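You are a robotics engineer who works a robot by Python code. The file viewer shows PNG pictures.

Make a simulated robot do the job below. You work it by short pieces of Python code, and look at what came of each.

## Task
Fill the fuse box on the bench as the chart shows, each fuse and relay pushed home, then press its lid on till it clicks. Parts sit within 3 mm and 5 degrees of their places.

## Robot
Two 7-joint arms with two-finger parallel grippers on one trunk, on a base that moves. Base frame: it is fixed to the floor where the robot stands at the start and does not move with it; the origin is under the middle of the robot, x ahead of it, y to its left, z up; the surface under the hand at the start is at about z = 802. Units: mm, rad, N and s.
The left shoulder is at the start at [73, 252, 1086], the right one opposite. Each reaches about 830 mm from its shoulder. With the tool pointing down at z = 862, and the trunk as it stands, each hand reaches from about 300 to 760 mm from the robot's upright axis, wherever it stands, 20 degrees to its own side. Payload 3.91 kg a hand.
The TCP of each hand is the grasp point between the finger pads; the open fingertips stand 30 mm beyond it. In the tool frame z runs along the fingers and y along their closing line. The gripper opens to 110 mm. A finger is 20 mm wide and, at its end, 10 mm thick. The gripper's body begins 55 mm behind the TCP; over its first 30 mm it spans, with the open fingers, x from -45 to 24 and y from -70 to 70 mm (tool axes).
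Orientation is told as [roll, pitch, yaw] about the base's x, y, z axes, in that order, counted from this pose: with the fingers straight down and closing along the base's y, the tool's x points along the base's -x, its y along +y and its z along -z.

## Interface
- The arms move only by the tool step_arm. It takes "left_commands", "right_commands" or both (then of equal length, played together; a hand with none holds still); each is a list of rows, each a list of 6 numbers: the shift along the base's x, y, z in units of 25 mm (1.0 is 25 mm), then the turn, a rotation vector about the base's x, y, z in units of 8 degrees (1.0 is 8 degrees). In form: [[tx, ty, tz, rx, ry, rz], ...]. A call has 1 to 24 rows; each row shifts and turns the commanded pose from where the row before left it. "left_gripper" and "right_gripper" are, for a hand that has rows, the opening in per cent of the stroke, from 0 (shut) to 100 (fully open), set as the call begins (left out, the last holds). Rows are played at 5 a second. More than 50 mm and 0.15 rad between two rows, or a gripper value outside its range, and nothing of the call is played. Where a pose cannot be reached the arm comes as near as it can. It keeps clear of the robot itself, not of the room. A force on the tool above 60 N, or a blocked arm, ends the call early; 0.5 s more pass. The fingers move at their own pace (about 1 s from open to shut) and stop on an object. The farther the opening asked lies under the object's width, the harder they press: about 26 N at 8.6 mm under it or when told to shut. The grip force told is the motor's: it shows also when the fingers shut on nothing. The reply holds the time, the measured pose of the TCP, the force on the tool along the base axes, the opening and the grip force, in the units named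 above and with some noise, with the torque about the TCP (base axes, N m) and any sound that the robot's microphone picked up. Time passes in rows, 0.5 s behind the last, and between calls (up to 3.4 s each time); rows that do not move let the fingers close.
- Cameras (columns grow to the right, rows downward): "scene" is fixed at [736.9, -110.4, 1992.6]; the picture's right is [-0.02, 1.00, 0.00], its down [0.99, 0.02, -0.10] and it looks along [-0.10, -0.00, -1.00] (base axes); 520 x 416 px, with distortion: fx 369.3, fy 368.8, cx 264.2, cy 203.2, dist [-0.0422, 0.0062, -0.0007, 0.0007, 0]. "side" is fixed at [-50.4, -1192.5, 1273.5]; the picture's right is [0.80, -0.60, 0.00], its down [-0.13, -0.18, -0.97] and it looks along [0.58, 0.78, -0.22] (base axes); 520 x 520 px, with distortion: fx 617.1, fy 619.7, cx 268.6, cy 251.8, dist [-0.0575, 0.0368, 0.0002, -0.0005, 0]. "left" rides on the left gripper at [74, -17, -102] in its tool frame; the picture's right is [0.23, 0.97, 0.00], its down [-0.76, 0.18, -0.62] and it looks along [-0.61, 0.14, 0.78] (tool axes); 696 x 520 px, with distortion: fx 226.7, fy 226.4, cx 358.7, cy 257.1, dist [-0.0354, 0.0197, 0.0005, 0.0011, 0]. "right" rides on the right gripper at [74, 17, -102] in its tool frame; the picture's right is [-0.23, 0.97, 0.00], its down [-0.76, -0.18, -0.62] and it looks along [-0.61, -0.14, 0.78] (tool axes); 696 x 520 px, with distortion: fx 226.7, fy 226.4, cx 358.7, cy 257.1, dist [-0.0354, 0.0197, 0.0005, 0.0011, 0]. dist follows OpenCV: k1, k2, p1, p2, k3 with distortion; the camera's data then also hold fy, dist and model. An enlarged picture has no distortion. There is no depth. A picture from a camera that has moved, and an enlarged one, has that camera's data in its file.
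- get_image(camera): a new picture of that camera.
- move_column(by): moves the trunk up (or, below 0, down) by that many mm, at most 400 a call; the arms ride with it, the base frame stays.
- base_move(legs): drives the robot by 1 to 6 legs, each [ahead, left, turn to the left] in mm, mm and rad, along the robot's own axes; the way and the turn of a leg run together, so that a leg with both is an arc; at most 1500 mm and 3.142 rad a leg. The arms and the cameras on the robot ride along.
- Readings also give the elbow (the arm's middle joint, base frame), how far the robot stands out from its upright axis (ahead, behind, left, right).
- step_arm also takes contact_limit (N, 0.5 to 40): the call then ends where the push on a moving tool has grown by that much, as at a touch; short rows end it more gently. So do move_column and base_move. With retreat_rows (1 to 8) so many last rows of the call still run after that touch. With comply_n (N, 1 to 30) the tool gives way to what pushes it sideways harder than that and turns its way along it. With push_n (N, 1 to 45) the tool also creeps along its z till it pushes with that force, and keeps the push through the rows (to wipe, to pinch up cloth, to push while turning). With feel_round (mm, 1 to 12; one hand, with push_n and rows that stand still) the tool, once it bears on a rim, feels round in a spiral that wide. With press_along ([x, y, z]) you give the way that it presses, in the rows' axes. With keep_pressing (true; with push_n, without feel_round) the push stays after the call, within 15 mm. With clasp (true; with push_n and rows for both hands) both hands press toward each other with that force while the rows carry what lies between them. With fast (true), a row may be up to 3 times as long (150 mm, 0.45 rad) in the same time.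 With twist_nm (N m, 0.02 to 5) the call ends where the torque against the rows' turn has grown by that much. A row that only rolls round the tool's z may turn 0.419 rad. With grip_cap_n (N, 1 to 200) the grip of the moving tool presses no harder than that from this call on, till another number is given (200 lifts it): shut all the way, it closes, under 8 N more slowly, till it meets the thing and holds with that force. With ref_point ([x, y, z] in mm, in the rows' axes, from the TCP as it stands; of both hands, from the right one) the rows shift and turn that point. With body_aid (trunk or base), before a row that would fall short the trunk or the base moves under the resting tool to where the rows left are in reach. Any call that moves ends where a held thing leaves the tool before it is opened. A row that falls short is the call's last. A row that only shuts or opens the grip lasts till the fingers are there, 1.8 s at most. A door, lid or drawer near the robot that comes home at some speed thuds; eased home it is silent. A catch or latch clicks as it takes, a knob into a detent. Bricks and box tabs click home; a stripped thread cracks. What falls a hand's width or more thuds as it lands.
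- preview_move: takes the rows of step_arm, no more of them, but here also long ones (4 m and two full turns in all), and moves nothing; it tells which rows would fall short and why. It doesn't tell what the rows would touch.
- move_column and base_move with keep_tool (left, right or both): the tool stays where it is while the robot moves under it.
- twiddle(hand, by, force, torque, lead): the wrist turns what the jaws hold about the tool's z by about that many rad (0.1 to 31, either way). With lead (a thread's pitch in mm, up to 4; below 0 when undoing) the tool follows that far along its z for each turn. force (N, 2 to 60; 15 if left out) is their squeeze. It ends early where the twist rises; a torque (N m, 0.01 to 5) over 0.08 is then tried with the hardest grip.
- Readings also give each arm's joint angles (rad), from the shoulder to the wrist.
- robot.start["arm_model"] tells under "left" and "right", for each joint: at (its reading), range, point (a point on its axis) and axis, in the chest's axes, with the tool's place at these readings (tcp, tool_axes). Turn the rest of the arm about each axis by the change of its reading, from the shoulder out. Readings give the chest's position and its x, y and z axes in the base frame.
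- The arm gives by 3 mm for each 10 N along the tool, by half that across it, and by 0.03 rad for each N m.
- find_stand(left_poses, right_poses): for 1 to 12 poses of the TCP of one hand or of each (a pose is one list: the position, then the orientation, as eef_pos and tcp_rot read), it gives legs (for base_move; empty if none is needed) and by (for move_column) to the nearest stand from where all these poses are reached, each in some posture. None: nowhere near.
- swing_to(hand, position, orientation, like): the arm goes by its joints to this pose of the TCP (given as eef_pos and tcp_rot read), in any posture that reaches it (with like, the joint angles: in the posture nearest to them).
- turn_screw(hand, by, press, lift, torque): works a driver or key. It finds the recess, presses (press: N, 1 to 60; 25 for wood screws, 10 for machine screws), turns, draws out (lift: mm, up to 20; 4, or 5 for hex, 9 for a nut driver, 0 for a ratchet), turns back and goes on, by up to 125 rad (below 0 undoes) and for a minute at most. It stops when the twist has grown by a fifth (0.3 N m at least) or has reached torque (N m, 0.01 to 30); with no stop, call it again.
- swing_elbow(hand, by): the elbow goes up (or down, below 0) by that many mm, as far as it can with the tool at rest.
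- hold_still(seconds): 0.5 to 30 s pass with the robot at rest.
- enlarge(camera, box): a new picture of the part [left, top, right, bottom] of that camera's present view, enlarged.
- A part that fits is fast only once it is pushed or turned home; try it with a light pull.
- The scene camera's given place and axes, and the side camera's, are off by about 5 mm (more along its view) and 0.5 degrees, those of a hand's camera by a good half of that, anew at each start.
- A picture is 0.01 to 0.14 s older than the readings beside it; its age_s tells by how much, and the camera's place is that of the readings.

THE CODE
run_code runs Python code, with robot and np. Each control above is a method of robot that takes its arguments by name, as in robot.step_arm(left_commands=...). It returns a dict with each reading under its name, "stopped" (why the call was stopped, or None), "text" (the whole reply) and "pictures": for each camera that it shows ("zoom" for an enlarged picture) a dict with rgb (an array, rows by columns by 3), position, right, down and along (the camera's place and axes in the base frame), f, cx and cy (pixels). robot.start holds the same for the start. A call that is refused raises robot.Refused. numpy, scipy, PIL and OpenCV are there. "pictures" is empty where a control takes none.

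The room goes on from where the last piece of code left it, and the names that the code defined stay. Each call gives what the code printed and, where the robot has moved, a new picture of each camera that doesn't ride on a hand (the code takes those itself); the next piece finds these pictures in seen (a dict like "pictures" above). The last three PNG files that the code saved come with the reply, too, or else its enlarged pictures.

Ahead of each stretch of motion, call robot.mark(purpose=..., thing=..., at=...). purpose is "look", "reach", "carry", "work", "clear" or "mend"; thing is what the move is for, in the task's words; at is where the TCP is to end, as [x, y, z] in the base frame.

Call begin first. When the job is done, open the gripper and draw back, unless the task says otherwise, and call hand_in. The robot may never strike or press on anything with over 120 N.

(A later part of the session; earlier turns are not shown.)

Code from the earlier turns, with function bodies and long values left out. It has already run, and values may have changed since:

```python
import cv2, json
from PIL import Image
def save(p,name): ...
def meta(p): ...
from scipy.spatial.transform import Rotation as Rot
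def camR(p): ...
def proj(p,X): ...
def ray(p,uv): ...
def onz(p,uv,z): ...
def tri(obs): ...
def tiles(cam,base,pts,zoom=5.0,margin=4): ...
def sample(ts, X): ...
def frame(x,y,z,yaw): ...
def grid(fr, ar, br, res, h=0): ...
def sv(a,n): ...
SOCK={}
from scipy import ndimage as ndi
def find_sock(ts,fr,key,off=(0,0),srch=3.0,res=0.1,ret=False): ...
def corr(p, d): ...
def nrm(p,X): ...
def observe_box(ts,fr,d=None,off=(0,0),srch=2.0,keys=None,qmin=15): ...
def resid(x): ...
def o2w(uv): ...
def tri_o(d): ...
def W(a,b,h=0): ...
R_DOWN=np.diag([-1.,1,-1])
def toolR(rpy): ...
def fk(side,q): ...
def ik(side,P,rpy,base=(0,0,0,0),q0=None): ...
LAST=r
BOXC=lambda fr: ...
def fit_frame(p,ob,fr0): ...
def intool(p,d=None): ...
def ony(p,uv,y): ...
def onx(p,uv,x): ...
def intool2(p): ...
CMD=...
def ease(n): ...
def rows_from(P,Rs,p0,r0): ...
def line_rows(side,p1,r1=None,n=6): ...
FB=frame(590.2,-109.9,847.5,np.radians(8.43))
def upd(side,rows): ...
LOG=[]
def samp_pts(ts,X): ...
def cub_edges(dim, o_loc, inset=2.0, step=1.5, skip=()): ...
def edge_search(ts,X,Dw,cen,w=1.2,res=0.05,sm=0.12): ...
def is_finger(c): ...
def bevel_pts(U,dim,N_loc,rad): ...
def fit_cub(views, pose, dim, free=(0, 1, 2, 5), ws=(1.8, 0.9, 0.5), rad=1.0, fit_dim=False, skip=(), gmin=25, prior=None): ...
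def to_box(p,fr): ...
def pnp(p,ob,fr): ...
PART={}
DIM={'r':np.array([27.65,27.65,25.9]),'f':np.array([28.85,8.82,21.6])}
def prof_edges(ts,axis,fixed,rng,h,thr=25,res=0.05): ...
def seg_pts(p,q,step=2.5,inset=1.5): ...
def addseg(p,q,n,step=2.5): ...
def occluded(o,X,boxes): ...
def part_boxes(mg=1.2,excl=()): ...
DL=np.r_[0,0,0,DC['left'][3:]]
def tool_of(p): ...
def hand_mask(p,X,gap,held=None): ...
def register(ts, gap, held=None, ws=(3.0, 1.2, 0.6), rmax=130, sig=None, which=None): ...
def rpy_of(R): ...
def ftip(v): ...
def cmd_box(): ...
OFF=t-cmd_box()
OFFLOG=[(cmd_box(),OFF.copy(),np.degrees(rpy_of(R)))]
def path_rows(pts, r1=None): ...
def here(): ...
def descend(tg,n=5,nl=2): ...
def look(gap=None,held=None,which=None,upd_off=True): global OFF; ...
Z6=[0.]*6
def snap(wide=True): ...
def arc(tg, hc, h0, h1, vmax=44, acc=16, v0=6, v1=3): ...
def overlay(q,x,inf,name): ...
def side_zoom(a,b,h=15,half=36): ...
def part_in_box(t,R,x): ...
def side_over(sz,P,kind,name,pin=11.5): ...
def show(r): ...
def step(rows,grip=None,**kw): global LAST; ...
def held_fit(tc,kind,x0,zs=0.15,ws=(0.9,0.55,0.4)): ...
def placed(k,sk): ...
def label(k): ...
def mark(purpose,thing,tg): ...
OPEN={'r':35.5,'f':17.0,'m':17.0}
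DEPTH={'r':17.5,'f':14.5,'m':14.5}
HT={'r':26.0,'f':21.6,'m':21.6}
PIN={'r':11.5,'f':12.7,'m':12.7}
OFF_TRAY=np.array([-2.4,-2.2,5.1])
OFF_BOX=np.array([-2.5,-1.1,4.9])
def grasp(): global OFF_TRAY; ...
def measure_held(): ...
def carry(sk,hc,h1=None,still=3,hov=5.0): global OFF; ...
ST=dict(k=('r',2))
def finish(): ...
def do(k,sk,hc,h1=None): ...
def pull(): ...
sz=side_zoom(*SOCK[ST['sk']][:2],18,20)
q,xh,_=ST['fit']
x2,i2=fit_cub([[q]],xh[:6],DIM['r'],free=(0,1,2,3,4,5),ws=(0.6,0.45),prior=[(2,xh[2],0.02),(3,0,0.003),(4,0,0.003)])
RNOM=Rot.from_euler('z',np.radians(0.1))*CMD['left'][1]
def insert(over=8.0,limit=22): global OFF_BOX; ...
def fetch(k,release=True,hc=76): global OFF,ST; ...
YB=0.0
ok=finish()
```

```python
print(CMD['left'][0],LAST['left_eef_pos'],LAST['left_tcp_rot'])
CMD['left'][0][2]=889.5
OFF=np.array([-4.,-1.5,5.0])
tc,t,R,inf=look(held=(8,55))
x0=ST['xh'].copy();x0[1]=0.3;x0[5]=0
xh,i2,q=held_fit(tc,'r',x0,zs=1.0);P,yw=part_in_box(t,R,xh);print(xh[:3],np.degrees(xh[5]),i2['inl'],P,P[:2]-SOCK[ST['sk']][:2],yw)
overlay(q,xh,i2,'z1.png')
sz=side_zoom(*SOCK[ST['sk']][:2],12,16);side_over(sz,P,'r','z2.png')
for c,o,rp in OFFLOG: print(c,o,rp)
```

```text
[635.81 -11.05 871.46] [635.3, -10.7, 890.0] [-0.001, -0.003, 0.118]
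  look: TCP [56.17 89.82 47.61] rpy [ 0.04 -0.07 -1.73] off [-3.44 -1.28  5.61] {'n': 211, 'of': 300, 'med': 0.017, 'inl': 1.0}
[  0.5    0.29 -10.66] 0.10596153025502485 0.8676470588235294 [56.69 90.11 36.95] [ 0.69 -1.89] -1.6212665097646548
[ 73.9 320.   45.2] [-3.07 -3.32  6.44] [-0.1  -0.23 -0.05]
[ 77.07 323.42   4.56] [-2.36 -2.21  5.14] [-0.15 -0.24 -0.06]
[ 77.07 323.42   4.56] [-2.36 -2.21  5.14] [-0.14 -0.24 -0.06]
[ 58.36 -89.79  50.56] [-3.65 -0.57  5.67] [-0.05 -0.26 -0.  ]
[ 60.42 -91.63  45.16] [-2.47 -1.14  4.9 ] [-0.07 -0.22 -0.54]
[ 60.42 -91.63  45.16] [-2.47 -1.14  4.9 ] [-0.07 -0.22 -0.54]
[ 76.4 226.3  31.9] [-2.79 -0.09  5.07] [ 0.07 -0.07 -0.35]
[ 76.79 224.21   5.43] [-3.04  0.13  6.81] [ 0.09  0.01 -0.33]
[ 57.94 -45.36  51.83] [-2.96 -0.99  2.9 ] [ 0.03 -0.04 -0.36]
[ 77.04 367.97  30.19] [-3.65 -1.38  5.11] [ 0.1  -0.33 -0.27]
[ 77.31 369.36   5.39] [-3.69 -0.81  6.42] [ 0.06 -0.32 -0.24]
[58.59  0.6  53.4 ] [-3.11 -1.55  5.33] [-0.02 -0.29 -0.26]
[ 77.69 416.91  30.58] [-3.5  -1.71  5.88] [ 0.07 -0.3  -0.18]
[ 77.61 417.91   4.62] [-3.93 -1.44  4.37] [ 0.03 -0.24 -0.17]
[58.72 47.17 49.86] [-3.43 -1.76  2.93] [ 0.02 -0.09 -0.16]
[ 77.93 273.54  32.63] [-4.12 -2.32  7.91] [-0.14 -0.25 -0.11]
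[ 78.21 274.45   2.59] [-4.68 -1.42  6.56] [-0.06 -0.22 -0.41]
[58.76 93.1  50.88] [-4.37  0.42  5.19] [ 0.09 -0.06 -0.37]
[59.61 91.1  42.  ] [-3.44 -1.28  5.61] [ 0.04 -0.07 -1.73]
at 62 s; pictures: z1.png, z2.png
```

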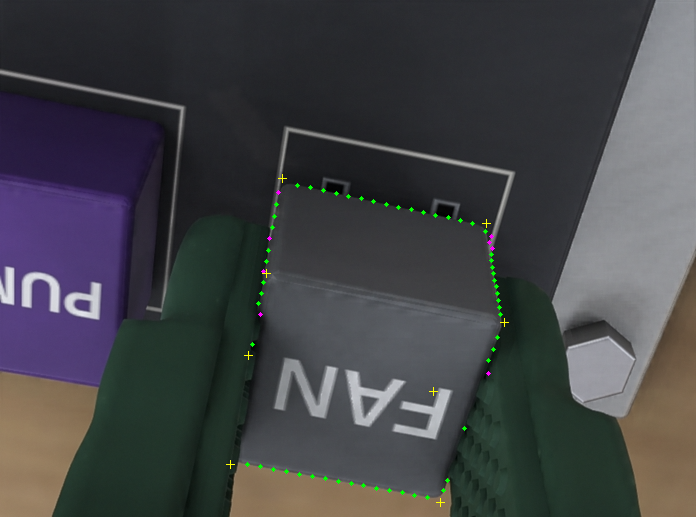

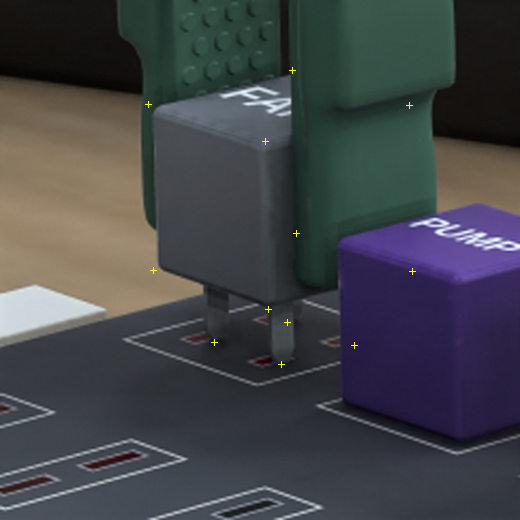

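```python
PIN['r']=11.0
ST['xh']=xh
p=here();dl=np.array([-0.69,2.0,0])
mark('mend',label(ST['k']),p+dl+[0,0,2])
r=step(path_rows([p+[0,0,2.2],p+dl+[0,0,2.2]],RNOM)+[Z6])
P,yw=measure_held()
sz=side_zoom(*SOCK[ST['sk']][:2],12,16);side_over(sz,P,'r','z2.png')
```

```text
t 62.3 z 891.7 F [0.1, 0.7, -0.5] T [0.0, 0.01, 0.01] gap 26.8 gf 25.9 stop None []
  look: TCP [54.35 91.02 48.61] rpy [ 0.05 -0.04 -0.37] off [-4.57 -2.08  4.41] {'n': 220, 'of': 304, 'med': 0.019, 'inl': 1.0}
  in hand [  0.48   0.28 -10.66] 0.88 part err [-1.16 -0.7 ] tip height 0.95 yaw -0.32
at 62 s; pictures: scene, side, z2.png
```

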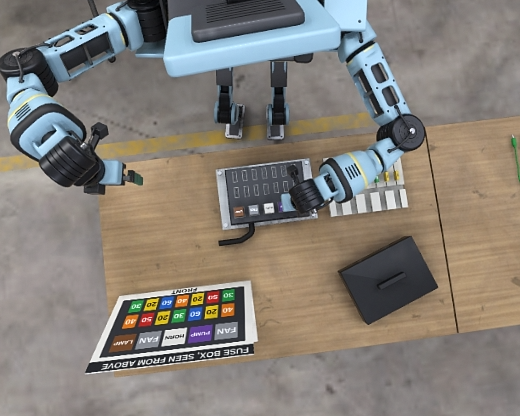

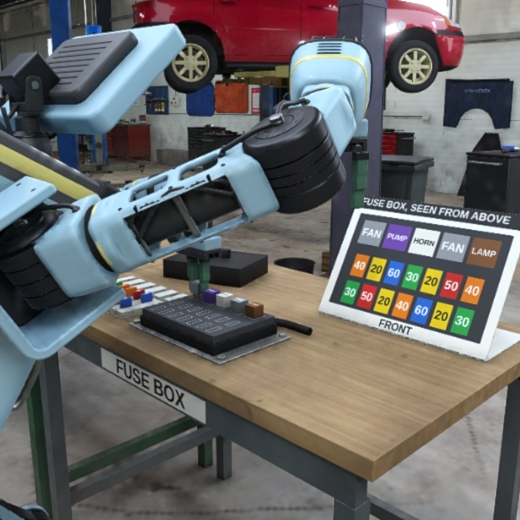

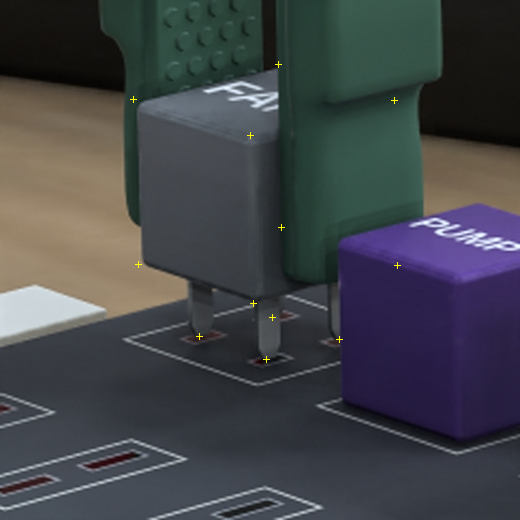

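```python
for c,r in LOG:
    ch=np.array(r['chest position']);ca=np.array(r['chest axes']).T
    p,Rr,_=fk('left',r['left_joint angles']);pf=ch+ca@p
    p2=np.array([156.1,-176.3,1095.3])+np.array([[0.8595,-0.0029,-0.5112],[0.0034,1,0],[0.5112,-0.0018,0.8595]]).T@p
    print(r['clock'],np.round((c-FB[0])@FB[1],1),'read',(np.array(r['left_eef_pos'])-c)@FB[1],'fk',(pf-c)@FB[1],'fkfix',(p2-c)@FB[1],ch,r['left_force'][2])
```

```text
5.0 [ 73.9 320.   45.2] read [ 0.78 -1.61  2.5 ] fk [ 0.69 -0.17  1.48] fkfix [ 0.69 -0.17  1.48] [ 156.1 -176.3 1095.3] 0.4
7.0 [ 77.1 323.4   4.6] read [ 0.39  0.72 -0.56] fk [ 0.06 -1.39 -0.53] fkfix [ 0.43  1.13 -0.32] [ 156.3 -178.8 1095.4] 0.7
7.6 [ 77.1 323.4   4.6] read [ 1.04 -1.7   2.24] fk [ 0.64 -2.   -0.13] fkfix [0.9  0.8  0.01] [ 156.4 -179.1 1095.4] -0.3
10.8 [ 58.4 -89.8  50.6] read [-1.06  0.93  0.64] fk [-0.61 -0.65  0.67] fkfix [-0.46  1.9   1.62] [ 156.6 -178.8 1095. ] -1.1
11.6 [ 60.4 -91.6  45.2] read [ 0.19  1.27 -0.16] fk [ 0.76 -0.7   0.01] fkfix [0.98 1.9  0.9 ] [ 156.5 -178.9 1095. ] 0.4
12.8 [ 59.3 -90.8  39.2] read [0.45 0.6  2.74] fk [ 1.39 -0.57  1.81] fkfix [1.78 1.99 2.58] [ 156.3 -178.9 1095. ] 2.8
14.4 [ 59.3 -90.8  25.2] read [ 0.4  -0.4   7.74] fk [1.8  1.37 7.54] fkfix [1.98 1.27 8.02] [ 156.  -176.2 1095. ] 11.8
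15.4 [ 59.3 -90.8  35.2] read [ 0.6  -0.43 -2.26] fk [ 0.92  0.94 -1.45] fkfix [ 0.71  1.67 -1.53] [ 156.8 -177.  1096.2] -6.5
16.9 [ 59.3 -90.8  35.2] read [ 0.58 -0.53 -2.06] fk [ 1.18  0.72 -1.18] fkfix [ 1.26  1.58 -1.59] [ 156.4 -177.1 1096.3] 1.0
19.6 [ 76.4 226.3  31.9] read [-0.89  2.2  -0.3 ] fk [0.53 1.95 1.83] fkfix [0.56 2.75 0.92] [ 156.4 -177.1 1096.6] -0.1
21.1 [ 76.8 224.2   5.4] read [-0.94  2.42 -0.03] fk [0.15 3.02 2.05] fkfix [0.3  3.75 1.17] [ 156.3 -177.  1096.6] 0.6
21.6 [ 76.8 224.2   5.4] read [0.19 1.85 2.17] fk [0.04 2.65 2.75] fkfix [0.21 3.48 1.84] [ 156.3 -177.1 1096.6] 0.7
24.5 [ 57.9 -45.4  51.8] read [ 0.15  0.76 -1.63] fk [-0.56  1.28 -2.46] fkfix [ 0.58  2.28 -3.75] [ 155.  -177.4 1096.3] -2.1
26.3 [ 58.3 -45.2  29.3] read [0.26 1.2  6.18] fk [-0.97  0.47  5.73] fkfix [0.33 1.12 4.27] [ 154.7 -177.1 1096.3] 9.2
27.2 [ 58.3 -45.2  37.4] read [ 0.35  1.18 -1.88] fk [ 0.18  0.52 -2.71] fkfix [-0.02  2.21 -3.7 ] [ 156.6 -177.9 1096.3] -7.1
28.2 [ 58.3 -45.2  37.4] read [-0.07  1.05 -1.78] fk [ 0.08  0.68 -0.55] fkfix [ 0.13  1.23 -3.04] [ 156.  -176.8 1097.5] -0.5
31.4 [ 77.  368.   30.2] read [-0.2  -0.26  0.31] fk [-0.47  1.18  0.74] fkfix [-0.42  1.68 -1.62] [ 156.  -176.8 1097.4] 0.4
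32.8 [ 77.3 369.4   5.4] read [-0.82  0.82  1.91] fk [-0.58  0.84  1.51] fkfix [-0.41  1.97  0.52] [ 156.2 -177.4 1096.4] 0.1
33.4 [ 77.3 369.4   5.4] read [-0.9   0.94  2.01] fk [-0.35  0.71  1.85] fkfix [-0.22  1.91  0.86] [ 156.2 -177.5 1096.4] 0.4
36.5 [58.6  0.6 53.4] read [-0.53  0.3   1.3 ] fk [-0.75 -0.52 -0.52] fkfix [-0.18  1.21 -3.83] [ 155.3 -178.1 1097.3] -0.7
38.5 [58.6  1.4 26.5] read [-0.44  0.99  7.04] fk [-0.65  1.67  7.33] fkfix [1.66 1.94 4.79] [ 153.4 -176.9 1096.7] 17.0
39.4 [58.6  1.4 38.8] read [-0.34  0.97 -4.91] fk [ 0.58 -0.3  -2.93] fkfix [ 0.46  1.23 -4.99] [ 156.4 -177.7 1097.2] -8.5
40.4 [58.6  1.4 38.8] read [ 0.6  -0.18 -2.01] fk [ 1.03 -0.03 -2.24] fkfix [ 1.23  1.41 -4.76] [ 155.9 -177.7 1097.3] 0.2
43.7 [ 77.7 416.9  30.6] read [-1.37 -0.19  0.62] fk [0.87 0.37 1.11] fkfix [-0.25  1.08 -5.06] [ 156.4 -176.8 1099.6] 0.5
45.1 [ 77.6 417.9   4.6] read [-0.59  1.53 -1.22] fk [-0.38  1.29 -0.91] fkfix [-1.66  2.03 -7.02] [ 156.5 -176.8 1099.6] -0.4
45.6 [ 77.6 417.9   4.6] read [-0.6   1.43 -1.12] fk [-0.06  0.31 -1.06] fkfix [-1.35  1.01 -7.18] [ 156.5 -176.8 1099.6] 0.6
48.7 [58.7 47.2 49.9] read [-0.3  -0.84 -0.86] fk [-0.31  0.24 -1.52] fkfix [ 0.11  1.49 -2.56] [ 155.8 -177.6 1096.1] -0.7
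50.7 [58.9 47.6 26. ] read [-0.46 -0.17  6.46] fk [-0.94  0.24  6.73] fkfix [1.05 1.31 4.11] [ 154.1 -177.7 1097.4] 9.9
51.6 [58.9 47.6 33.5] read [-0.36 -0.18 -0.99] fk [-0.22 -0.45 -2.1 ] fkfix [-0.38  1.2  -2.78] [ 156.5 -177.9 1095.9] -3.7
52.6 [58.9 47.6 33.5] read [-0.25 -0.1  -0.99] fk [ 0.52 -0.44 -1.33] fkfix [ 0.48  0.88 -2.19] [ 156.3 -177.6 1096. ] 0.2
55.0 [ 77.9 273.5  32.6] read [-0.89 -0.69  3.07] fk [-0.35 -0.02  2.15] fkfix [-0.75  0.28  0.19] [ 156.2 -176.5 1096.5] 0.7
56.7 [ 78.2 274.4   2.6] read [-1.5   0.98  1.61] fk [-1.45  1.07 -0.59] fkfix [-1.9   1.34 -2.55] [ 156.2 -176.5 1096.5] -0.2
57.3 [ 78.2 274.4   2.6] read [-1.5   0.98  1.91] fk [-0.99  1.14  0.98] fkfix [-1.34  1.39 -0.98] [ 156.1 -176.5 1096.5] 0.5
59.6 [58.8 93.1 50.9] read [-1.65  2.36 -0.38] fk [-1.03  2.57  0.18] fkfix [-1.32  3.62 -0.93] [ 156.5 -177.3 1096.3] 0.2
61.6 [59.6 91.1 24. ] read [-0.45  0.42 18.54] fk [ 0.28  0.56 19.01] fkfix [ 0.25  1.78 17.89] [ 156.2 -177.4 1096.2] 2.1
62.3 [58.9 93.1 44.2] read [-2.61 -1.06  0.  ] fk [-0.95 -0.05 -0.42] fkfix [-1.29  1.01 -1.48] [ 156.6 -177.3 1096.3] -0.5
at 62 s; pictures: none, as the robot has not moved
```

```python
def part_err():
    k=ST['k'];P=ST['P'].copy();P[1]-=0.2 if k[0]=='r' else YB
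    return P[:2]-SOCK[ST['sk']][:2],P[2]-HT[k[0]]-PIN[k[0]]
def align(tip_to=1.3,gain=0.85):
    e,tip=part_err();p=here();dl=np.r_[-gain*e,0];dz=tip_to-tip
    rows=path_rows([p+dl+[0,0,dz*0.5],p+dl+[0,0,dz]])
    r=step(rows+[Z6],contact_limit=6);assert r['stopped'] is None
    return measure_held()
def enter(depth=4.5,gain=0.9):
    k=ST['k'];e,tip=part_err();p=here();dl=np.r_[-gain*e,0]
    ST['seat']=p+np.r_[-e,0]-[0,0,tip+PIN[k[0]]]
    mark('work',label(k)+' into its socket',ST['seat'])
    z=tip+depth
    r=step(path_rows([p+dl,p+dl-[0,0,z/3],p+dl-[0,0,2*z/3],p+dl-[0,0,z]]),contact_limit=9)
    if r['stopped']: CMD['left'][0][2]=r['left_eef_pos'][2]-0.5;return False
    tc,t,R,inf=look(held=(5,55),upd_off=False);ST['tc']=tc;ST['t_in']=t
    ins=PIN[k[0]]-(t[2]-ST['seat'][2]);print('  pins in by',round(ins,2),'lateral',t[:2]-ST['seat'][:2])
    return ins>1.5
def push(over=7.0,limit=28):
    p=here();z=p[2]-ST['seat'][2]+over;n=int(np.ceil(z/3.6))
    r=step(path_rows([p-[0,0,z*i/n] for i in range(1,n+1)])+[Z6],contact_limit=limit)
    if r['stopped']: CMD['left'][0][2]=r['left_eef_pos'][2]-0.5
    tc,t,R,inf=look(held=(5,55),upd_off=False)
    ST['snap']='snap' in r['text'] or 'click' in r['text'];ST['t_in']=t;ST['tc']=tc;ST['F']=r['left_force'][2]
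    print('  seat error',t-ST['seat'],'snap',ST['snap'])
    return r['stopped'] is None and ST['snap'] and abs(t[2]-ST['seat'][2])<1.0
ok=enter() and push() and pull()
print(ok);save(ST['tc'][0],'z2.png');save(side_zoom(56,0,14,50),'z3.png')
```

```text
t 63.4 z 888.1 F [0.5, -0.8, 2.6] T [-0.11, 0.0, 0.07] gap 26.8 gf 25.1 stop None []
  look: TCP [55.77 91.93 45.22] rpy [-0.16 -0.09 -0.4 ] off [-4.19 -1.98  6.48] {'n': 214, 'of': 303, 'med': 0.016, 'inl': 1.0}
  pins in by 2.43 lateral [0.26 0.01]
 t 64.5 z 879.3 F [-1.5, 0.8, 16.8] T [0.05, 0.3, 0.06] gap 26.8 gf 26.0 stop None ['heard: snap']
  look: TCP [55.66 91.73 36.55] rpy [ 0.06  0.   -0.31] off [-4.3  -2.18 11.3 ] {'n': 200, 'of': 299, 'med': 0.014, 'inl': 1.0}
  seat error [ 0.15 -0.19 -0.11] snap True
 t 65.4 z 879.3 F [-1.8, -0.9, -6.1] T [-0.07, 0.04, 0.12] gap 26.8 gf 25.8 stop None []
  look: TCP [55.79 91.73 36.57] rpy [ 0.07  0.19 -0.31] off [-4.17 -2.18  0.42] {'n': 199, 'of': 299, 'med': 0.015, 'inl': 1.0}
  pull -6.1 rise 0.02 holds True
True
at 65 s; pictures: scene, side, z2.png, z3.png
```

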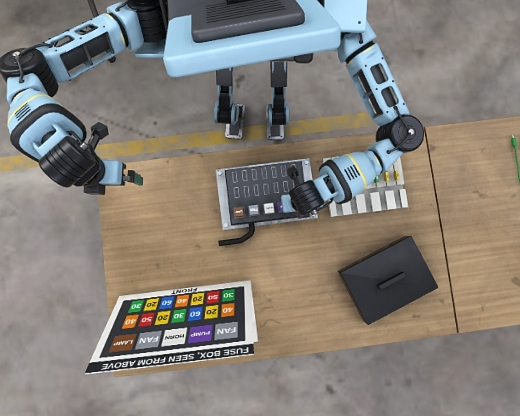

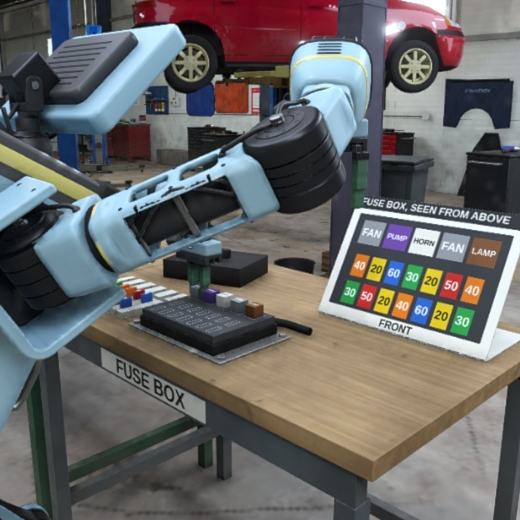

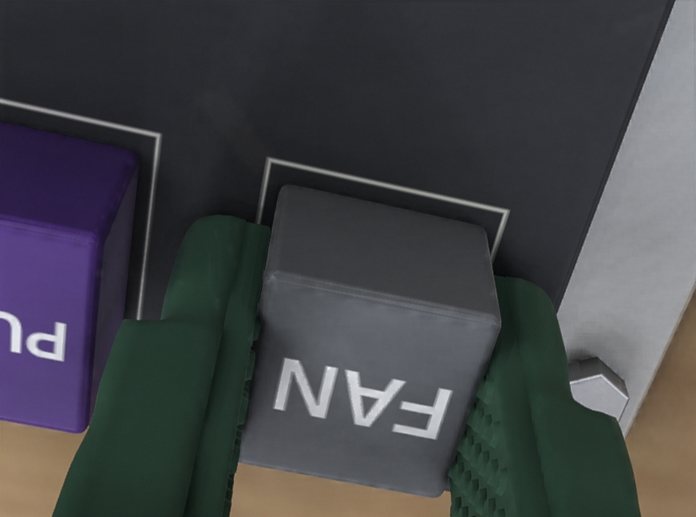

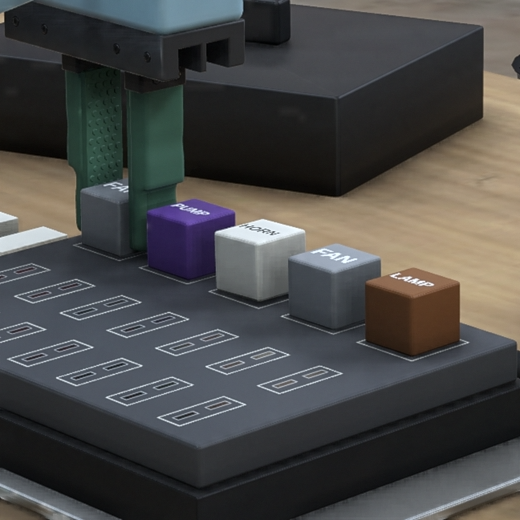

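```python
def arc(tg,hc,h0,h1,vmax=42,acc=15,dec=9,v0=6,v1=2.5):
    p=here();tg=np.asarray(tg,float);dxy=tg[:2]-p[:2];Ld=np.linalg.norm(dxy);u=np.r_[dxy/Ld,0];rh=min(60,Ld/2)
    A=np.r_[p[:2],hc];B=np.r_[tg[:2],hc];a0=np.r_[p[:2],max(h0,p[2])];b1=np.r_[tg[:2],max(h1,tg[2])]
    t=np.linspace(0,1,30)[:,None];bz=lambda a,b,c:(1-t)**2*a+2*t*(1-t)*b+t*t*c
    P=np.vstack([p,bz(a0,A,A+u*rh),bz(B-u*rh,B,b1),tg]);s=np.r_[0,np.cumsum(np.linalg.norm(np.diff(P,axis=0),axis=1)+1e-9)]
    ss=np.linspace(0,s[-1],600);v=np.minimum(vmax,np.minimum(np.sqrt(v0**2+2*acc*ss),np.sqrt(v1**2+2*dec*(s[-1]-ss))))
    T=np.r_[0,np.cumsum(np.diff(ss)/(0.5*(v[1:]+v[:-1])))];n=int(np.ceil(T[-1]))
    sn=np.interp(np.arange(1,n+1)*T[-1]/n,T,ss)
    return [np.array([np.interp(q,s,P[:,i]) for i in range(3)]) for q in sn]
def fetch(k,hc=74):
    global OFF,ST
    P=PART[k]['pose'];kind=k[0];hov=np.r_[P[:2],P[2]+30+9];k0=ST['k']
    mark('clear',label(k0),here());r=step([Z6],grip=OPEN[k0[0]])
    assert r['stopped'] is None and r['left_finger_gap']>OPEN[k0[0]]-2
    if OPEN[kind]<OPEN[k0[0]]:
        r=step(path_rows(descend(np.r_[here()[:2],64],3,1)));assert r['stopped'] is None
    mark('reach',label(k),np.r_[P[:2],P[2]-DEPTH[kind]+30])
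    pts=arc(hov+(OFF-OFF_TRAY),hc,62,hov[2]+8)
    r=step(path_rows(pts,RNOM)+[Z6],grip=OPEN[kind]);assert r['stopped'] is None
    OFF=OFF_TRAY.copy()
    tc,t,R,inf=look();assert inf['inl']>0.8 and inf['n']>60
    x,i2=fit_cub([tc[:1]],P,DIM[kind],ws=(1.5,0.8,0.5),prior=[(2,P[2],0.003)]);print('  part',x[:3],round(np.degrees(x[5]),2),i2['n'],round(i2['inl'],2))
    ST=dict(k=k,tc=tc,seen=x,seenfit=(tc[0],x,i2))
    return x
OFF_TRAY=np.array([-3.8,-1.5,5.5]);OFF_BOX=np.array([-3.3,-1.5,4.9])
fetch(('m',2));overlay(*ST['seenfit'],'z1.png')
```

```text
t 66.6 z 879.4 F [0.5, -0.8, 0.5] T [0.02, -0.03, 0.02] gap 35.9 gf 0.1 stop None []
 t 67.7 z 905.0 F [0.9, -0.4, 0.1] T [-0.03, -0.02, -0.03] gap 35.9 gf 0.0 stop None []
 t 69.9 z 872.5 F [-0.5, -0.2, -0.4] T [-0.03, -0.02, 0.0] gap 16.7 gf 0.1 stop None []
  look: TCP [  0.44 286.42  30.45] rpy [-0.06  0.18 -0.32] off [-3.26 -2.18  3.35] {'n': 241, 'of': 249, 'med': 0.045, 'inl': 1.0}
  part [  0.07 287.17  -6.4 ] -0.02 63 0.94
at 70 s; pictures: scene, side, z1.png
```

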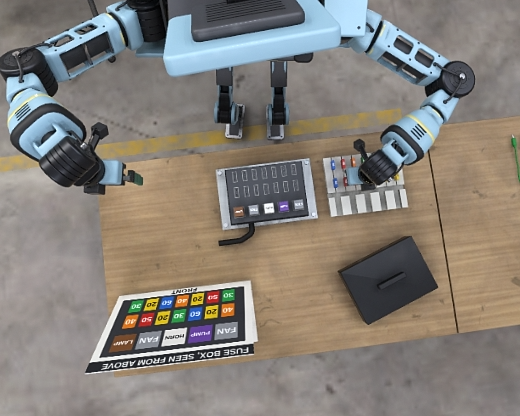

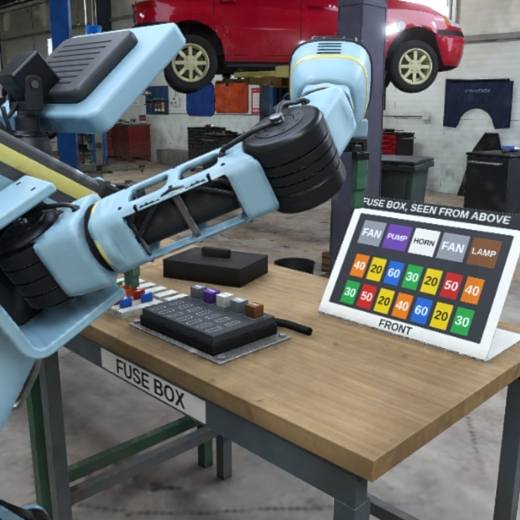

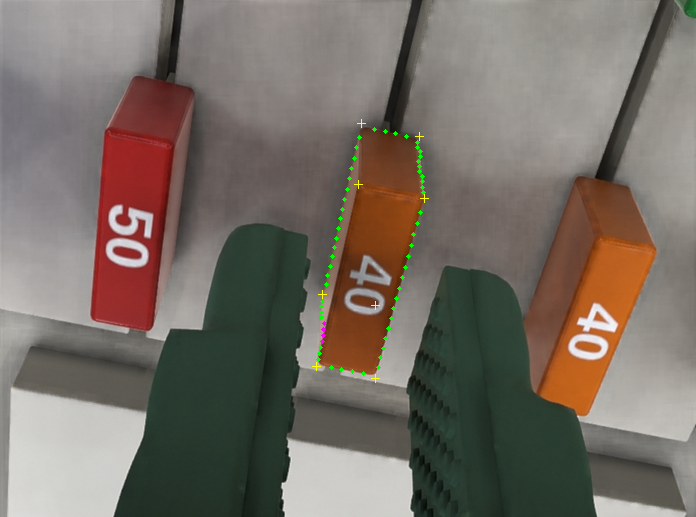

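```python
def held_fit(tc,kind,x0,zs=0.15,ws=(0.9,0.55,0.4)):
    q=intool(tc[0],DL);q['position']=q['position']@R_DOWN;q['right'],q['down'],q['along']=camR(q)@R_DOWN
    pr=[(2,x0[2],zs/8),(1,x0[1],0.5),(5,x0[5],0.01),(0,x0[0],0.5)]
    x,inf=fit_cub([[q]],np.array(x0[:6]),DIM[kind],prior=pr,ws=ws,gmin=15,skip=('+a-b',) if kind!='r' else ())
    return x,inf,q
grasp();overlay(*ST['fit'],'z1.png')
P,yw=carry(('M',6),68,still=1,hov=5.5)
overlay(*ST['fit'],'z2.png')
sz=side_zoom(*SOCK[ST['sk']][:2],16,18);side_over(sz,P,'f','z3.png',12.7)
```

```text
t 71.3 z 852.2 F [-0.6, -0.8, 0.2] T [-0.03, -0.01, 0.0] gap 16.7 gf 0.1 stop None []
 t 71.9 z 852.3 F [-0.6, -0.4, 0.4] T [-0.02, 0.0, 0.02] gap 7.8 gf 26.0 stop None []
  look: TCP [  0.05 287.59  10.14] rpy [-0.13  0.12 -0.3 ] off [-3.28 -1.76  4.39] {'n': 222, 'of': 242, 'med': 0.044, 'inl': 1.0}
  in hand [  0.06   0.2  -16.54] -> [  0.07   0.17 -16.54] -1.05 45 0.71
 t 75.1 z 898.2 F [0.0, 0.1, 0.2] T [0.01, 0.01, 0.0] gap 7.7 gf 26.1 stop None []
  look: TCP [ -7.83 -92.42  55.26] rpy [-0.04  0.05 -0.27] off [-5.06 -0.74  3.82] {'n': 217, 'of': 217, 'med': 0.006, 'inl': 1.0}
  in hand [  0.05   0.04 -16.54] 0.82 part err [-1.79  0.61] tip height 4.42 yaw -1.9
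at 75 s; pictures: scene, side, z1.png, z2.png, z3.png
```

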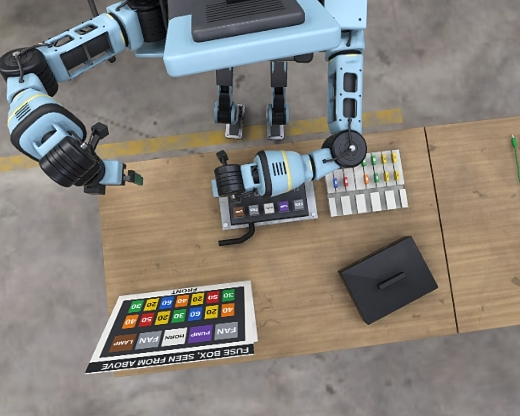

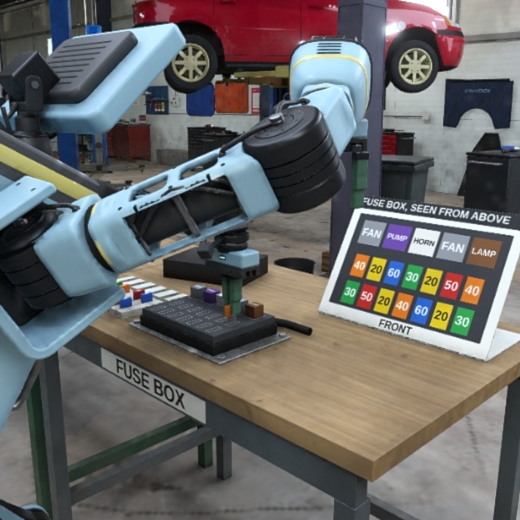

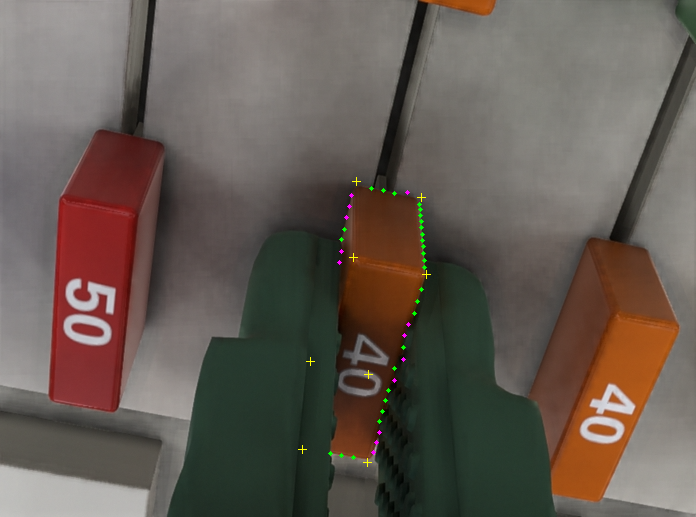

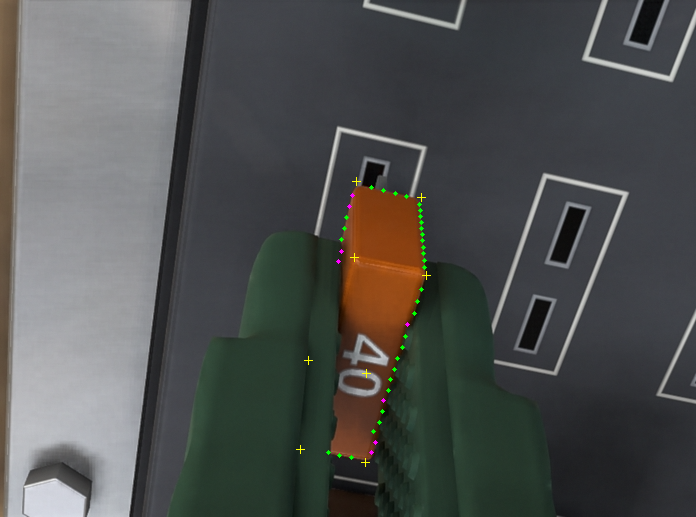

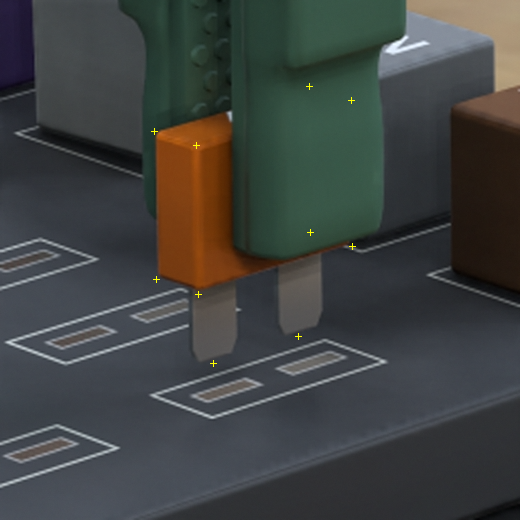

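```python
def up_tool(p):
    q=intool(p,DL);q['position']=q['position']@R_DOWN;q['right'],q['down'],q['along']=camR(q)@R_DOWN;return q
zb=robot.enlarge(camera='left',box=[335,180,385,218])['pictures']['zoom'];q=up_tool(zb)
im=np.ascontiguousarray(zb['rgb']).copy();xh=ST['xh']
for y in (-1,0,1):
    uv=proj(q,[[xh[0]-12,y,xh[2]-21.6-h] for h in (6,8,10,12)])
    for u in uv: cv2.circle(im,(int(round(u[0])),int(round(u[1]))),1,(0,255,0),-1)
Image.fromarray(im).save('z1.png')
Gz=np.stack(np.broadcast_arrays(xh[0]-12,np.arange(-8,8,0.025)[None,:],(xh[2]-21.6-np.arange(16,-10,-0.05))[:,None]),-1)
o=sample([q],Gz);sv(o,'z2.png')
pr=o[110:150].mean((0,2));g=ndi.gaussian_filter1d(pr,4,order=1)
from scipy.signal import find_peaks
print([(round(-8+0.025*i,2),round(g[i]*40)) for i in find_peaks(np.abs(g),height=0.3)[0]])
```

```text
[(np.float64(-7.48), 379), (np.float64(-6.82), -253), (np.float64(-3.0), 179), (np.float64(-2.47), -350), (np.float64(-1.42), -12), (np.float64(-0.55), 158), (np.float64(-0.2), -16), (np.float64(0.2), 107), (np.float64(0.75), -80), (np.float64(4.55), 305), (np.float64(5.05), -264)]
at 75 s; pictures: z1.png, z2.png
```

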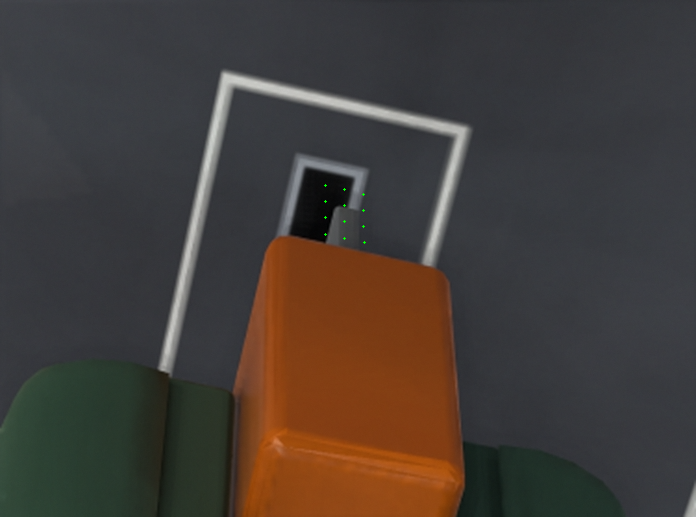

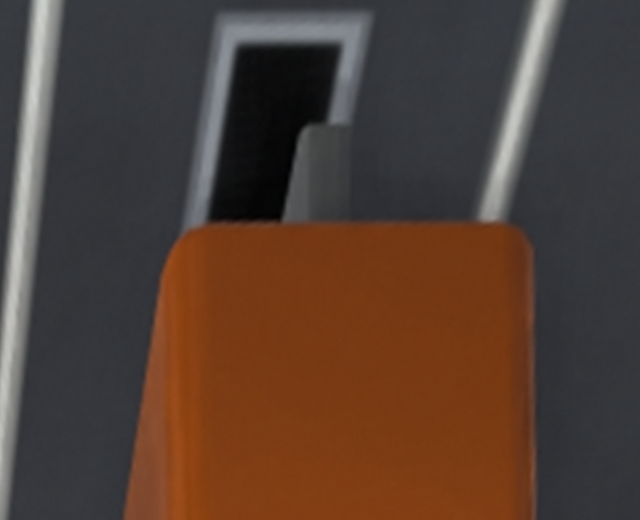

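```python
PIN['f']=PIN['m']=12.0
def held_fit(tc,kind,x0,zs=0.15,ws=(0.9,0.55,0.4)):
    q=up_tool(tc[0]);x0=np.array(x0[:6]);x0[1]=0.15;x0[5]=0
    x,inf=fit_cub([[q]],x0,DIM[kind],free=(0,2),prior=[(2,x0[2],zs/8),(0,x0[0],0.5)],ws=ws,gmin=15,skip=('+a-b','+btop'))
    return x,inf,q
YB=0.0
measure_held()
P,yw=align()
sz=side_zoom(*SOCK[ST['sk']][:2],12,16);side_over(sz,P,'f','z1.png',12.0)
e,tip=part_err()
ok=np.abs(e).max()<1.3 and enter() and push() and pull()
print(ok);save(ST['tc'][0],'z2.png');save(side_zoom(*SOCK[ST['sk']][:2],12,18),'z3.png')
```

```text
look: TCP [ -7.83 -92.42  55.26] rpy [-0.04  0.05 -0.27] off [-5.06 -0.74  3.82] {'n': 217, 'of': 217, 'med': 0.005, 'inl': 1.0}
  in hand [  0.01   0.15 -16.54] 0.59 part err [-1.83  0.72] tip height 5.12 yaw -0.27
 t 75.9 z 894.7 F [-0.2, -0.2, 0.0] T [0.0, -0.01, -0.01] gap 7.7 gf 25.9 stop None []
  look: TCP [ -6.4  -93.58  51.43] rpy [-0.05  0.1  -0.28] off [-5.19 -1.29  3.81] {'n': 215, 'of': 215, 'med': 0.005, 'inl': 1.0}
  in hand [  0.02   0.15 -16.54] 0.59 part err [-0.41 -0.44] tip height 1.29 yaw -0.28
 t 77.1 z 890.9 F [-2.5, 0.5, 4.6] T [0.01, 0.11, 0.01] gap 7.7 gf 26.2 stop None []
  look: TCP [ -5.12 -93.09  47.52] rpy [-0.09  0.16 -0.29] off [-4.28 -1.2   5.69] {'n': 219, 'of': 220, 'med': 0.006, 'inl': 1.0}
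  pins in by 2.62 lateral [0.87 0.05]
 t 78.5 z 879.2 F [-5.2, 3.0, 12.4] T [0.11, 0.18, 0.07] gap 7.7 gf 25.8 stop None ['heard: snap']
  look: TCP [ -5.47 -93.26  37.79] rpy [ 0.    0.27 -0.3 ] off [-4.62 -1.37 10.46] {'n': 210, 'of': 214, 'med': 0.005, 'inl': 1.0}
  seat error [ 0.53 -0.12 -0.35] snap True
 t 79.4 z 879.3 F [-4.8, 0.9, -4.0] T [0.01, 0.1, 0.04] gap 7.7 gf 26.1 stop None []
  look: TCP [ -5.37 -93.3   37.83] rpy [ 0.07  0.4  -0.3 ] off [-4.52 -1.42  1.8 ] {'n': 210, 'of': 214, 'med': 0.005, 'inl': 1.0}
  pull -4.0 rise 0.04 holds True
True
at 79 s; pictures: scene, side, z1.png, z2.png, z3.png
```

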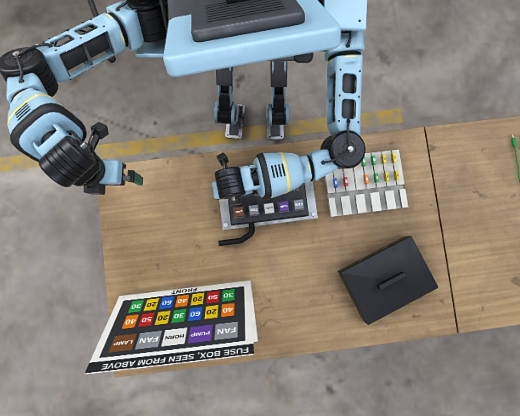

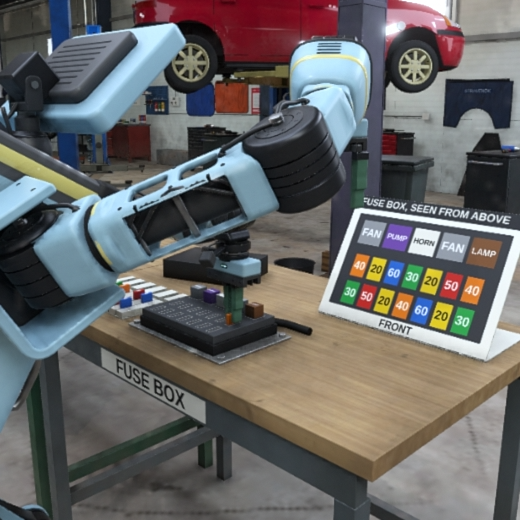

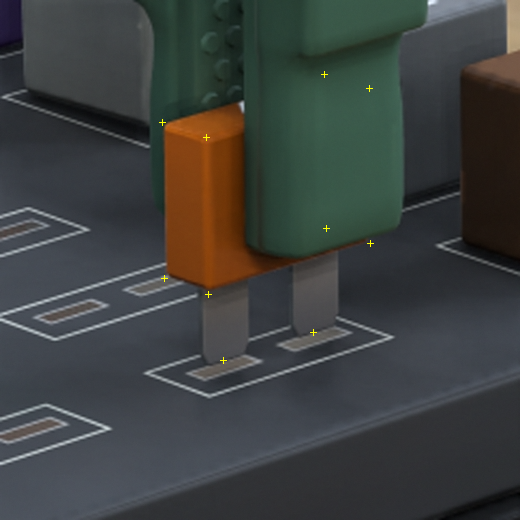

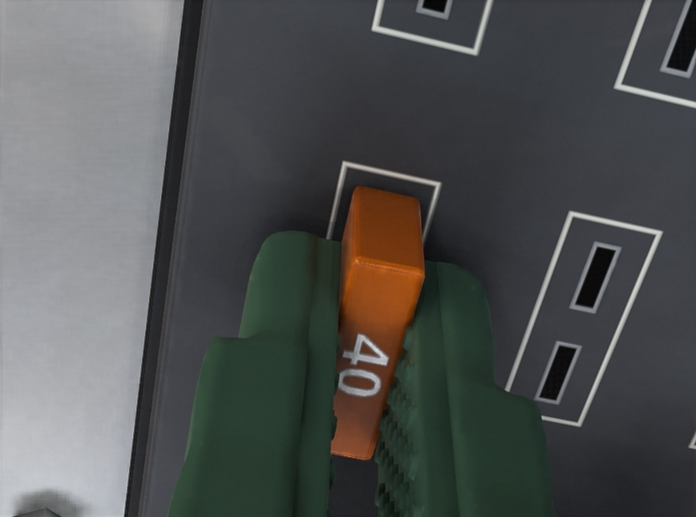

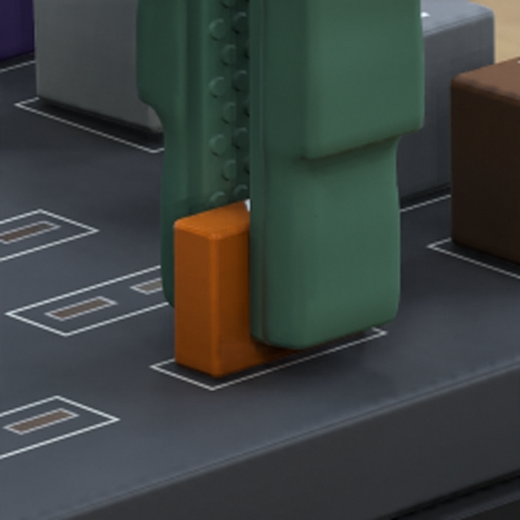

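```python
MEAN=np.array([-3.3,-1.5]);OFF_BOX=np.array([-3.5,-1.4,4.5])
def corr_xy(bl):
    e,tip=part_err();return e,tip,np.r_[-e-bl*np.clip(MEAN-OFF[:2],-2,2),0]
def align(tip_to=1.5):
    e,tip,dl=corr_xy(0.35);p=here();dz=tip_to-tip
    r=step(path_rows([p+dl+[0,0,min(dz*0.5,0)+max(dz,0)],p+dl+[0,0,dz]])+[Z6],contact_limit=6);assert r['stopped'] is None
    return measure_held()
def enter(depth=4.5):
    k=ST['k'];e,tip,dl=corr_xy(0.3);p=here()
    ST['seat']=p+np.r_[-e,0]-[0,0,tip+PIN[k[0]]]
    mark('work',label(k)+' into its socket',ST['seat'])
    z=tip+depth;z0=max(0,min(1.5,tip-2))
    r=step(path_rows([p+dl-[0,0,z0+(z-z0)*u] for u in (0,1/3,2/3,1)]),contact_limit=9)
    if r['stopped']: CMD['left'][0][2]=r['left_eef_pos'][2]-0.5;return False
    tc,t,R,inf=look(held=(5,55),upd_off=False);ST['tc']=tc;ST['t_in']=t
    ins=PIN[k[0]]-(t[2]-ST['seat'][2]);print('  pins in by',round(ins,2),'lateral',t[:2]-ST['seat'][:2])
    return ins>1.3
def grasp():
    k=ST['k'];kind=k[0];P=PART[k]['pose'];x=ST['seen']
    assert np.abs(x[:2]-P[:2]).max()<1.0
    tg=np.r_[x[:2],P[2]-DEPTH[kind]+30]-0.4*(OFF_TRAY-OFF)
    r=step(path_rows(descend(tg,4,2)),contact_limit=8);assert r['stopped'] is None
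    r=step([Z6],grip=0);assert r['stopped'] is None and 7<r['left_finger_gap']<9.5
    PART[k]['here']=None
    tc,t,R,inf=look(held=(8,42));assert inf['inl']>0.8 and inf['n']>60
    OFF_TRAY[:]=0.7*OFF_TRAY+0.3*OFF
    x0=np.r_[(x[:3]-t)@(R@R_DOWN),0,0,0];x0[1]=0.15;x0[2]=P[2]-t[2]
    xh,i2,q=held_fit(tc,kind,x0);print('  in hand',x0[:3],'->',xh[:3],i2['n'],round(i2['inl'],2))
    assert abs(xh[0]-x0[0])<0.8
    ST.update(xh=xh,fit=(q,xh,i2),pitch=rpy_of(R))
def do(k,sk):
    print('==',label(k),'->',sk)
    fetch(k);grasp();P,yw=carry(sk,68,still=1,hov=5.5)
    return seat_it()
def seat_it():
    e,tip=part_err()
    assert np.abs(e).max()<4.0 and tip>0.8 and abs(ST['fit'][1][0]-ST['xh'][0])<0.6
    if abs(e[0])>0.9 or abs(e[1])>0.6 or abs(OFF[1]-MEAN[1])>0.6: align()
    e,tip=part_err()
    if abs(e[0])>1.5 or abs(e[1])>1.1: align()
    return enter() and push() and pull()
PLAN=[(('m',1),('M',5)),(('m',5),('M',4)),(('m',4),('M',3)),(('m',0),('M',2)),(('m',6),('M',1)),(('m',3),('M',0)),
      (('f',3),('F',6)),(('f',5),('F',5)),(('f',0),('F',4)),(('f',2),('F',3)),(('f',6),('F',2)),(('f',1),('F',1)),(('f',4),('F',0))]
CHART={'R':['FAN','PUMP','HORN','FAN','LAMP'],'M':[40,20,60,30,20,50,40],'F':[30,50,20,40,60,20,30]}
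assert all(PART[k]['name']==CHART[s[0]][s[1]] for k,s in PLAN)
def run(idx):
    for n,i in enumerate(idx):
        ok=do(*PLAN[i]);save(ST['tc'][0],f'z{n%2+1}.png')
        if not ok: print('NOT OK');break
    save(side_zoom(*SOCK[ST['sk']][:2],12,36),'z3.png')
run([0,1])
```

```text
== 50 A fuse -> ('M', 5)
 t 80.4 z 879.4 F [0.0, 0.5, -1.1] T [-0.01, 0.02, -0.01] gap 16.9 gf 0.0 stop None []
 t 83.5 z 875.8 F [-0.8, -0.4, 0.1] T [-0.01, -0.03, -0.02] gap 16.9 gf 0.0 stop None []
  look: TCP [ -1.82 252.62  33.27] rpy [ 0.01 -0.05 -0.24] off [-5.   -3.24  5.06] {'n': 223, 'of': 224, 'med': 0.037, 'inl': 0.97}
  part [  0.1  254.16  -6.4 ] 0.25 63 0.86
 t 84.9 z 851.7 F [-0.3, -0.5, -0.4] T [-0.03, -0.01, -0.01] gap 16.9 gf 0.1 stop None []
 t 85.5 z 851.7 F [-0.5, 0.1, 0.1] T [0.05, 0.02, -0.01] gap 8.1 gf 25.5 stop None []
  look: TCP [  0.58 253.88   9.58] rpy [-0.01 -0.04 -0.23] off [-3.83 -2.92  5.27] {'n': 199, 'of': 210, 'med': 0.04, 'inl': 0.99}
  in hand [ -0.49   0.15 -15.98] -> [ -0.52   0.15 -15.98] 27 0.67
 t 88.3 z 898.2 F [0.5, 0.0, 0.0] T [-0.02, -0.01, -0.03] gap 8.1 gf 26.2 stop None []
  look: TCP [ -7.38 -62.56  55.78] rpy [ 0.01 -0.06 -0.2 ] off [-5.4  -1.81  5.2 ] {'n': 256, 'of': 256, 'med': 0.006, 'inl': 1.0}
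  in hand [ -0.54   0.15 -15.97] 0.61 part err [-1.91 -0.4 ] tip height 6.2 yaw -0.2
 t 89.1 z 893.6 F [-0.7, -0.1, 1.0] T [-0.02, 0.0, -0.02] gap 8.1 gf 25.8 stop None []
  look: TCP [ -5.64 -62.65  50.9 ] rpy [ 0.03 -0.06 -0.24] off [-4.87 -2.2   5.03] {'n': 257, 'of': 260, 'med': 0.006, 'inl': 1.0}
  in hand [ -0.53   0.15 -15.97] 0.57 part err [-0.16 -0.49] tip height 1.33 yaw -0.24
 t 90.2 z 889.1 F [0.7, -2.4, 2.4] T [-0.09, -0.03, 0.02] gap 8.1 gf 26.1 stop None []
  look: TCP [ -5.84 -61.99  46.75] rpy [-0.22 -0.1  -0.2 ] off [-4.75 -1.82  6.71] {'n': 256, 'of': 259, 'med': 0.007, 'inl': 1.0}
  pins in by 2.82 lateral [-0.36  0.17]
 t 91.6 z 880.0 F [-1.3, 1.0, 15.1] T [0.01, 0.1, 0.05] gap 8.1 gf 26.0 stop None ['heard: snap']
  look: TCP [ -5.44 -62.18  37.17] rpy [-0.08 -0.26 -0.14] off [-4.36 -2.01 11.63] {'n': 257, 'of': 263, 'med': 0.007, 'inl': 1.0}
  seat error [ 0.04 -0.02 -0.4 ] snap True
 t 92.5 z 880.1 F [-2.1, -0.6, -5.3] T [-0.01, 0.05, 0.02] gap 8.1 gf 26.7 stop None []
  look: TCP [ -5.18 -62.27  37.26] rpy [ 0.05  0.07 -0.18] off [-4.09 -2.1   1.67] {'n': 256, 'of': 263, 'med': 0.006, 'inl': 1.0}
  pull -5.3 rise 0.09 holds True
== 20 A fuse -> ('M', 4)
 t 93.5 z 880.2 F [0.0, 0.5, 0.4] T [0.0, 0.01, 0.0] gap 16.8 gf 0.1 stop None []
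 t 96.9 z 875.3 F [-0.2, -0.8, 0.7] T [0.0, 0.03, -0.02] gap 16.8 gf 0.1 stop None []
  look: TCP [  0.31 385.42  32.12] rpy [ 0.06  0.11 -0.14] off [-3.04 -2.79  4.17] {'n': 208, 'of': 220, 'med': 0.042, 'inl': 1.0}
  part [  0.04 386.19  -6.4 ] -0.29 63 0.89
 t 98.3 z 852.1 F [0.1, 0.3, 0.9] T [0.0, 0.03, -0.03] gap 16.8 gf 0.1 stop None []
 t 98.8 z 852.1 F [-0.1, -0.1, -0.1] T [-0.03, -0.03, 0.0] gap 7.8 gf 25.5 stop None []
  look: TCP [ -0.25 386.35   8.34] rpy [ 0.08  0.09 -0.14] off [-3.49 -2.35  3.61] {'n': 190, 'of': 212, 'med': 0.038, 'inl': 1.0}
  in hand [  0.31   0.15 -14.74] -> [  0.41   0.15 -14.74] 26 0.58
 t 102.2 z 895.4 F [0.1, -0.1, -0.1] T [-0.01, 0.01, 0.01] gap 7.8 gf 25.9 stop None []
  look: TCP [ -7.   -29.82  53.19] rpy [ 0.04  0.07 -0.15] off [-4.09 -0.07  3.86] {'n': 298, 'of': 309, 'med': 0.009, 'inl': 0.99}
  in hand [  0.41   0.15 -14.73] 0.48 part err [-0.61  1.34] tip height 4.86 yaw -0.15
 t 103.0 z 891.9 F [-0.2, -0.2, 0.3] T [0.02, -0.01, 0.0] gap 7.8 gf 26.7 stop None []
  look: TCP [ -6.67 -31.84  50.53] rpy [ 0.02  0.05 -0.16] off [-4.09 -1.25  4.55] {'n': 305, 'of': 308, 'med': 0.009, 'inl': 0.98}
  in hand [  0.41   0.15 -14.73] 0.52 part err [-0.27 -0.69] tip height 2.2 yaw -0.16
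 t 104.1 z 888.2 F [0.5, -0.5, 1.9] T [-0.03, -0.03, -0.02] gap 7.8 gf 26.2 stop None []
  look: TCP [ -6.46 -31.21  45.62] rpy [-0.02 -0.02 -0.15] off [-3.92 -1.38  6.34] {'n': 296, 'of': 305, 'med': 0.008, 'inl': 0.99}
  pins in by 2.72 lateral [-0.06 -0.05]
 t 105.5 z 879.4 F [-1.0, 1.2, 12.9] T [0.06, 0.02, 0.04] gap 7.8 gf 26.0 stop None ['heard: snap']
  look: TCP [ -6.29 -31.23  35.91] rpy [-0.02 -0.1  -0.11] off [-3.75 -1.4  11.13] {'n': 296, 'of': 302, 'med': 0.008, 'inl': 0.99}
  seat error [ 0.11 -0.07 -0.42] snap True
 t 106.4 z 879.4 F [0.1, -2.9, -4.1] T [-0.09, -0.05, 0.02] gap 7.8 gf 26.8 stop None []
  look: TCP [ -6.21 -31.11  35.95] rpy [-0.13  0.01 -0.14] off [-3.67 -1.28  2.22] {'n': 291, 'of': 302, 'med': 0.008, 'inl': 0.99}
  pull -4.1 rise 0.04 holds True
at 106 s; pictures: scene, side, z1.png, z2.png, z3.png
```

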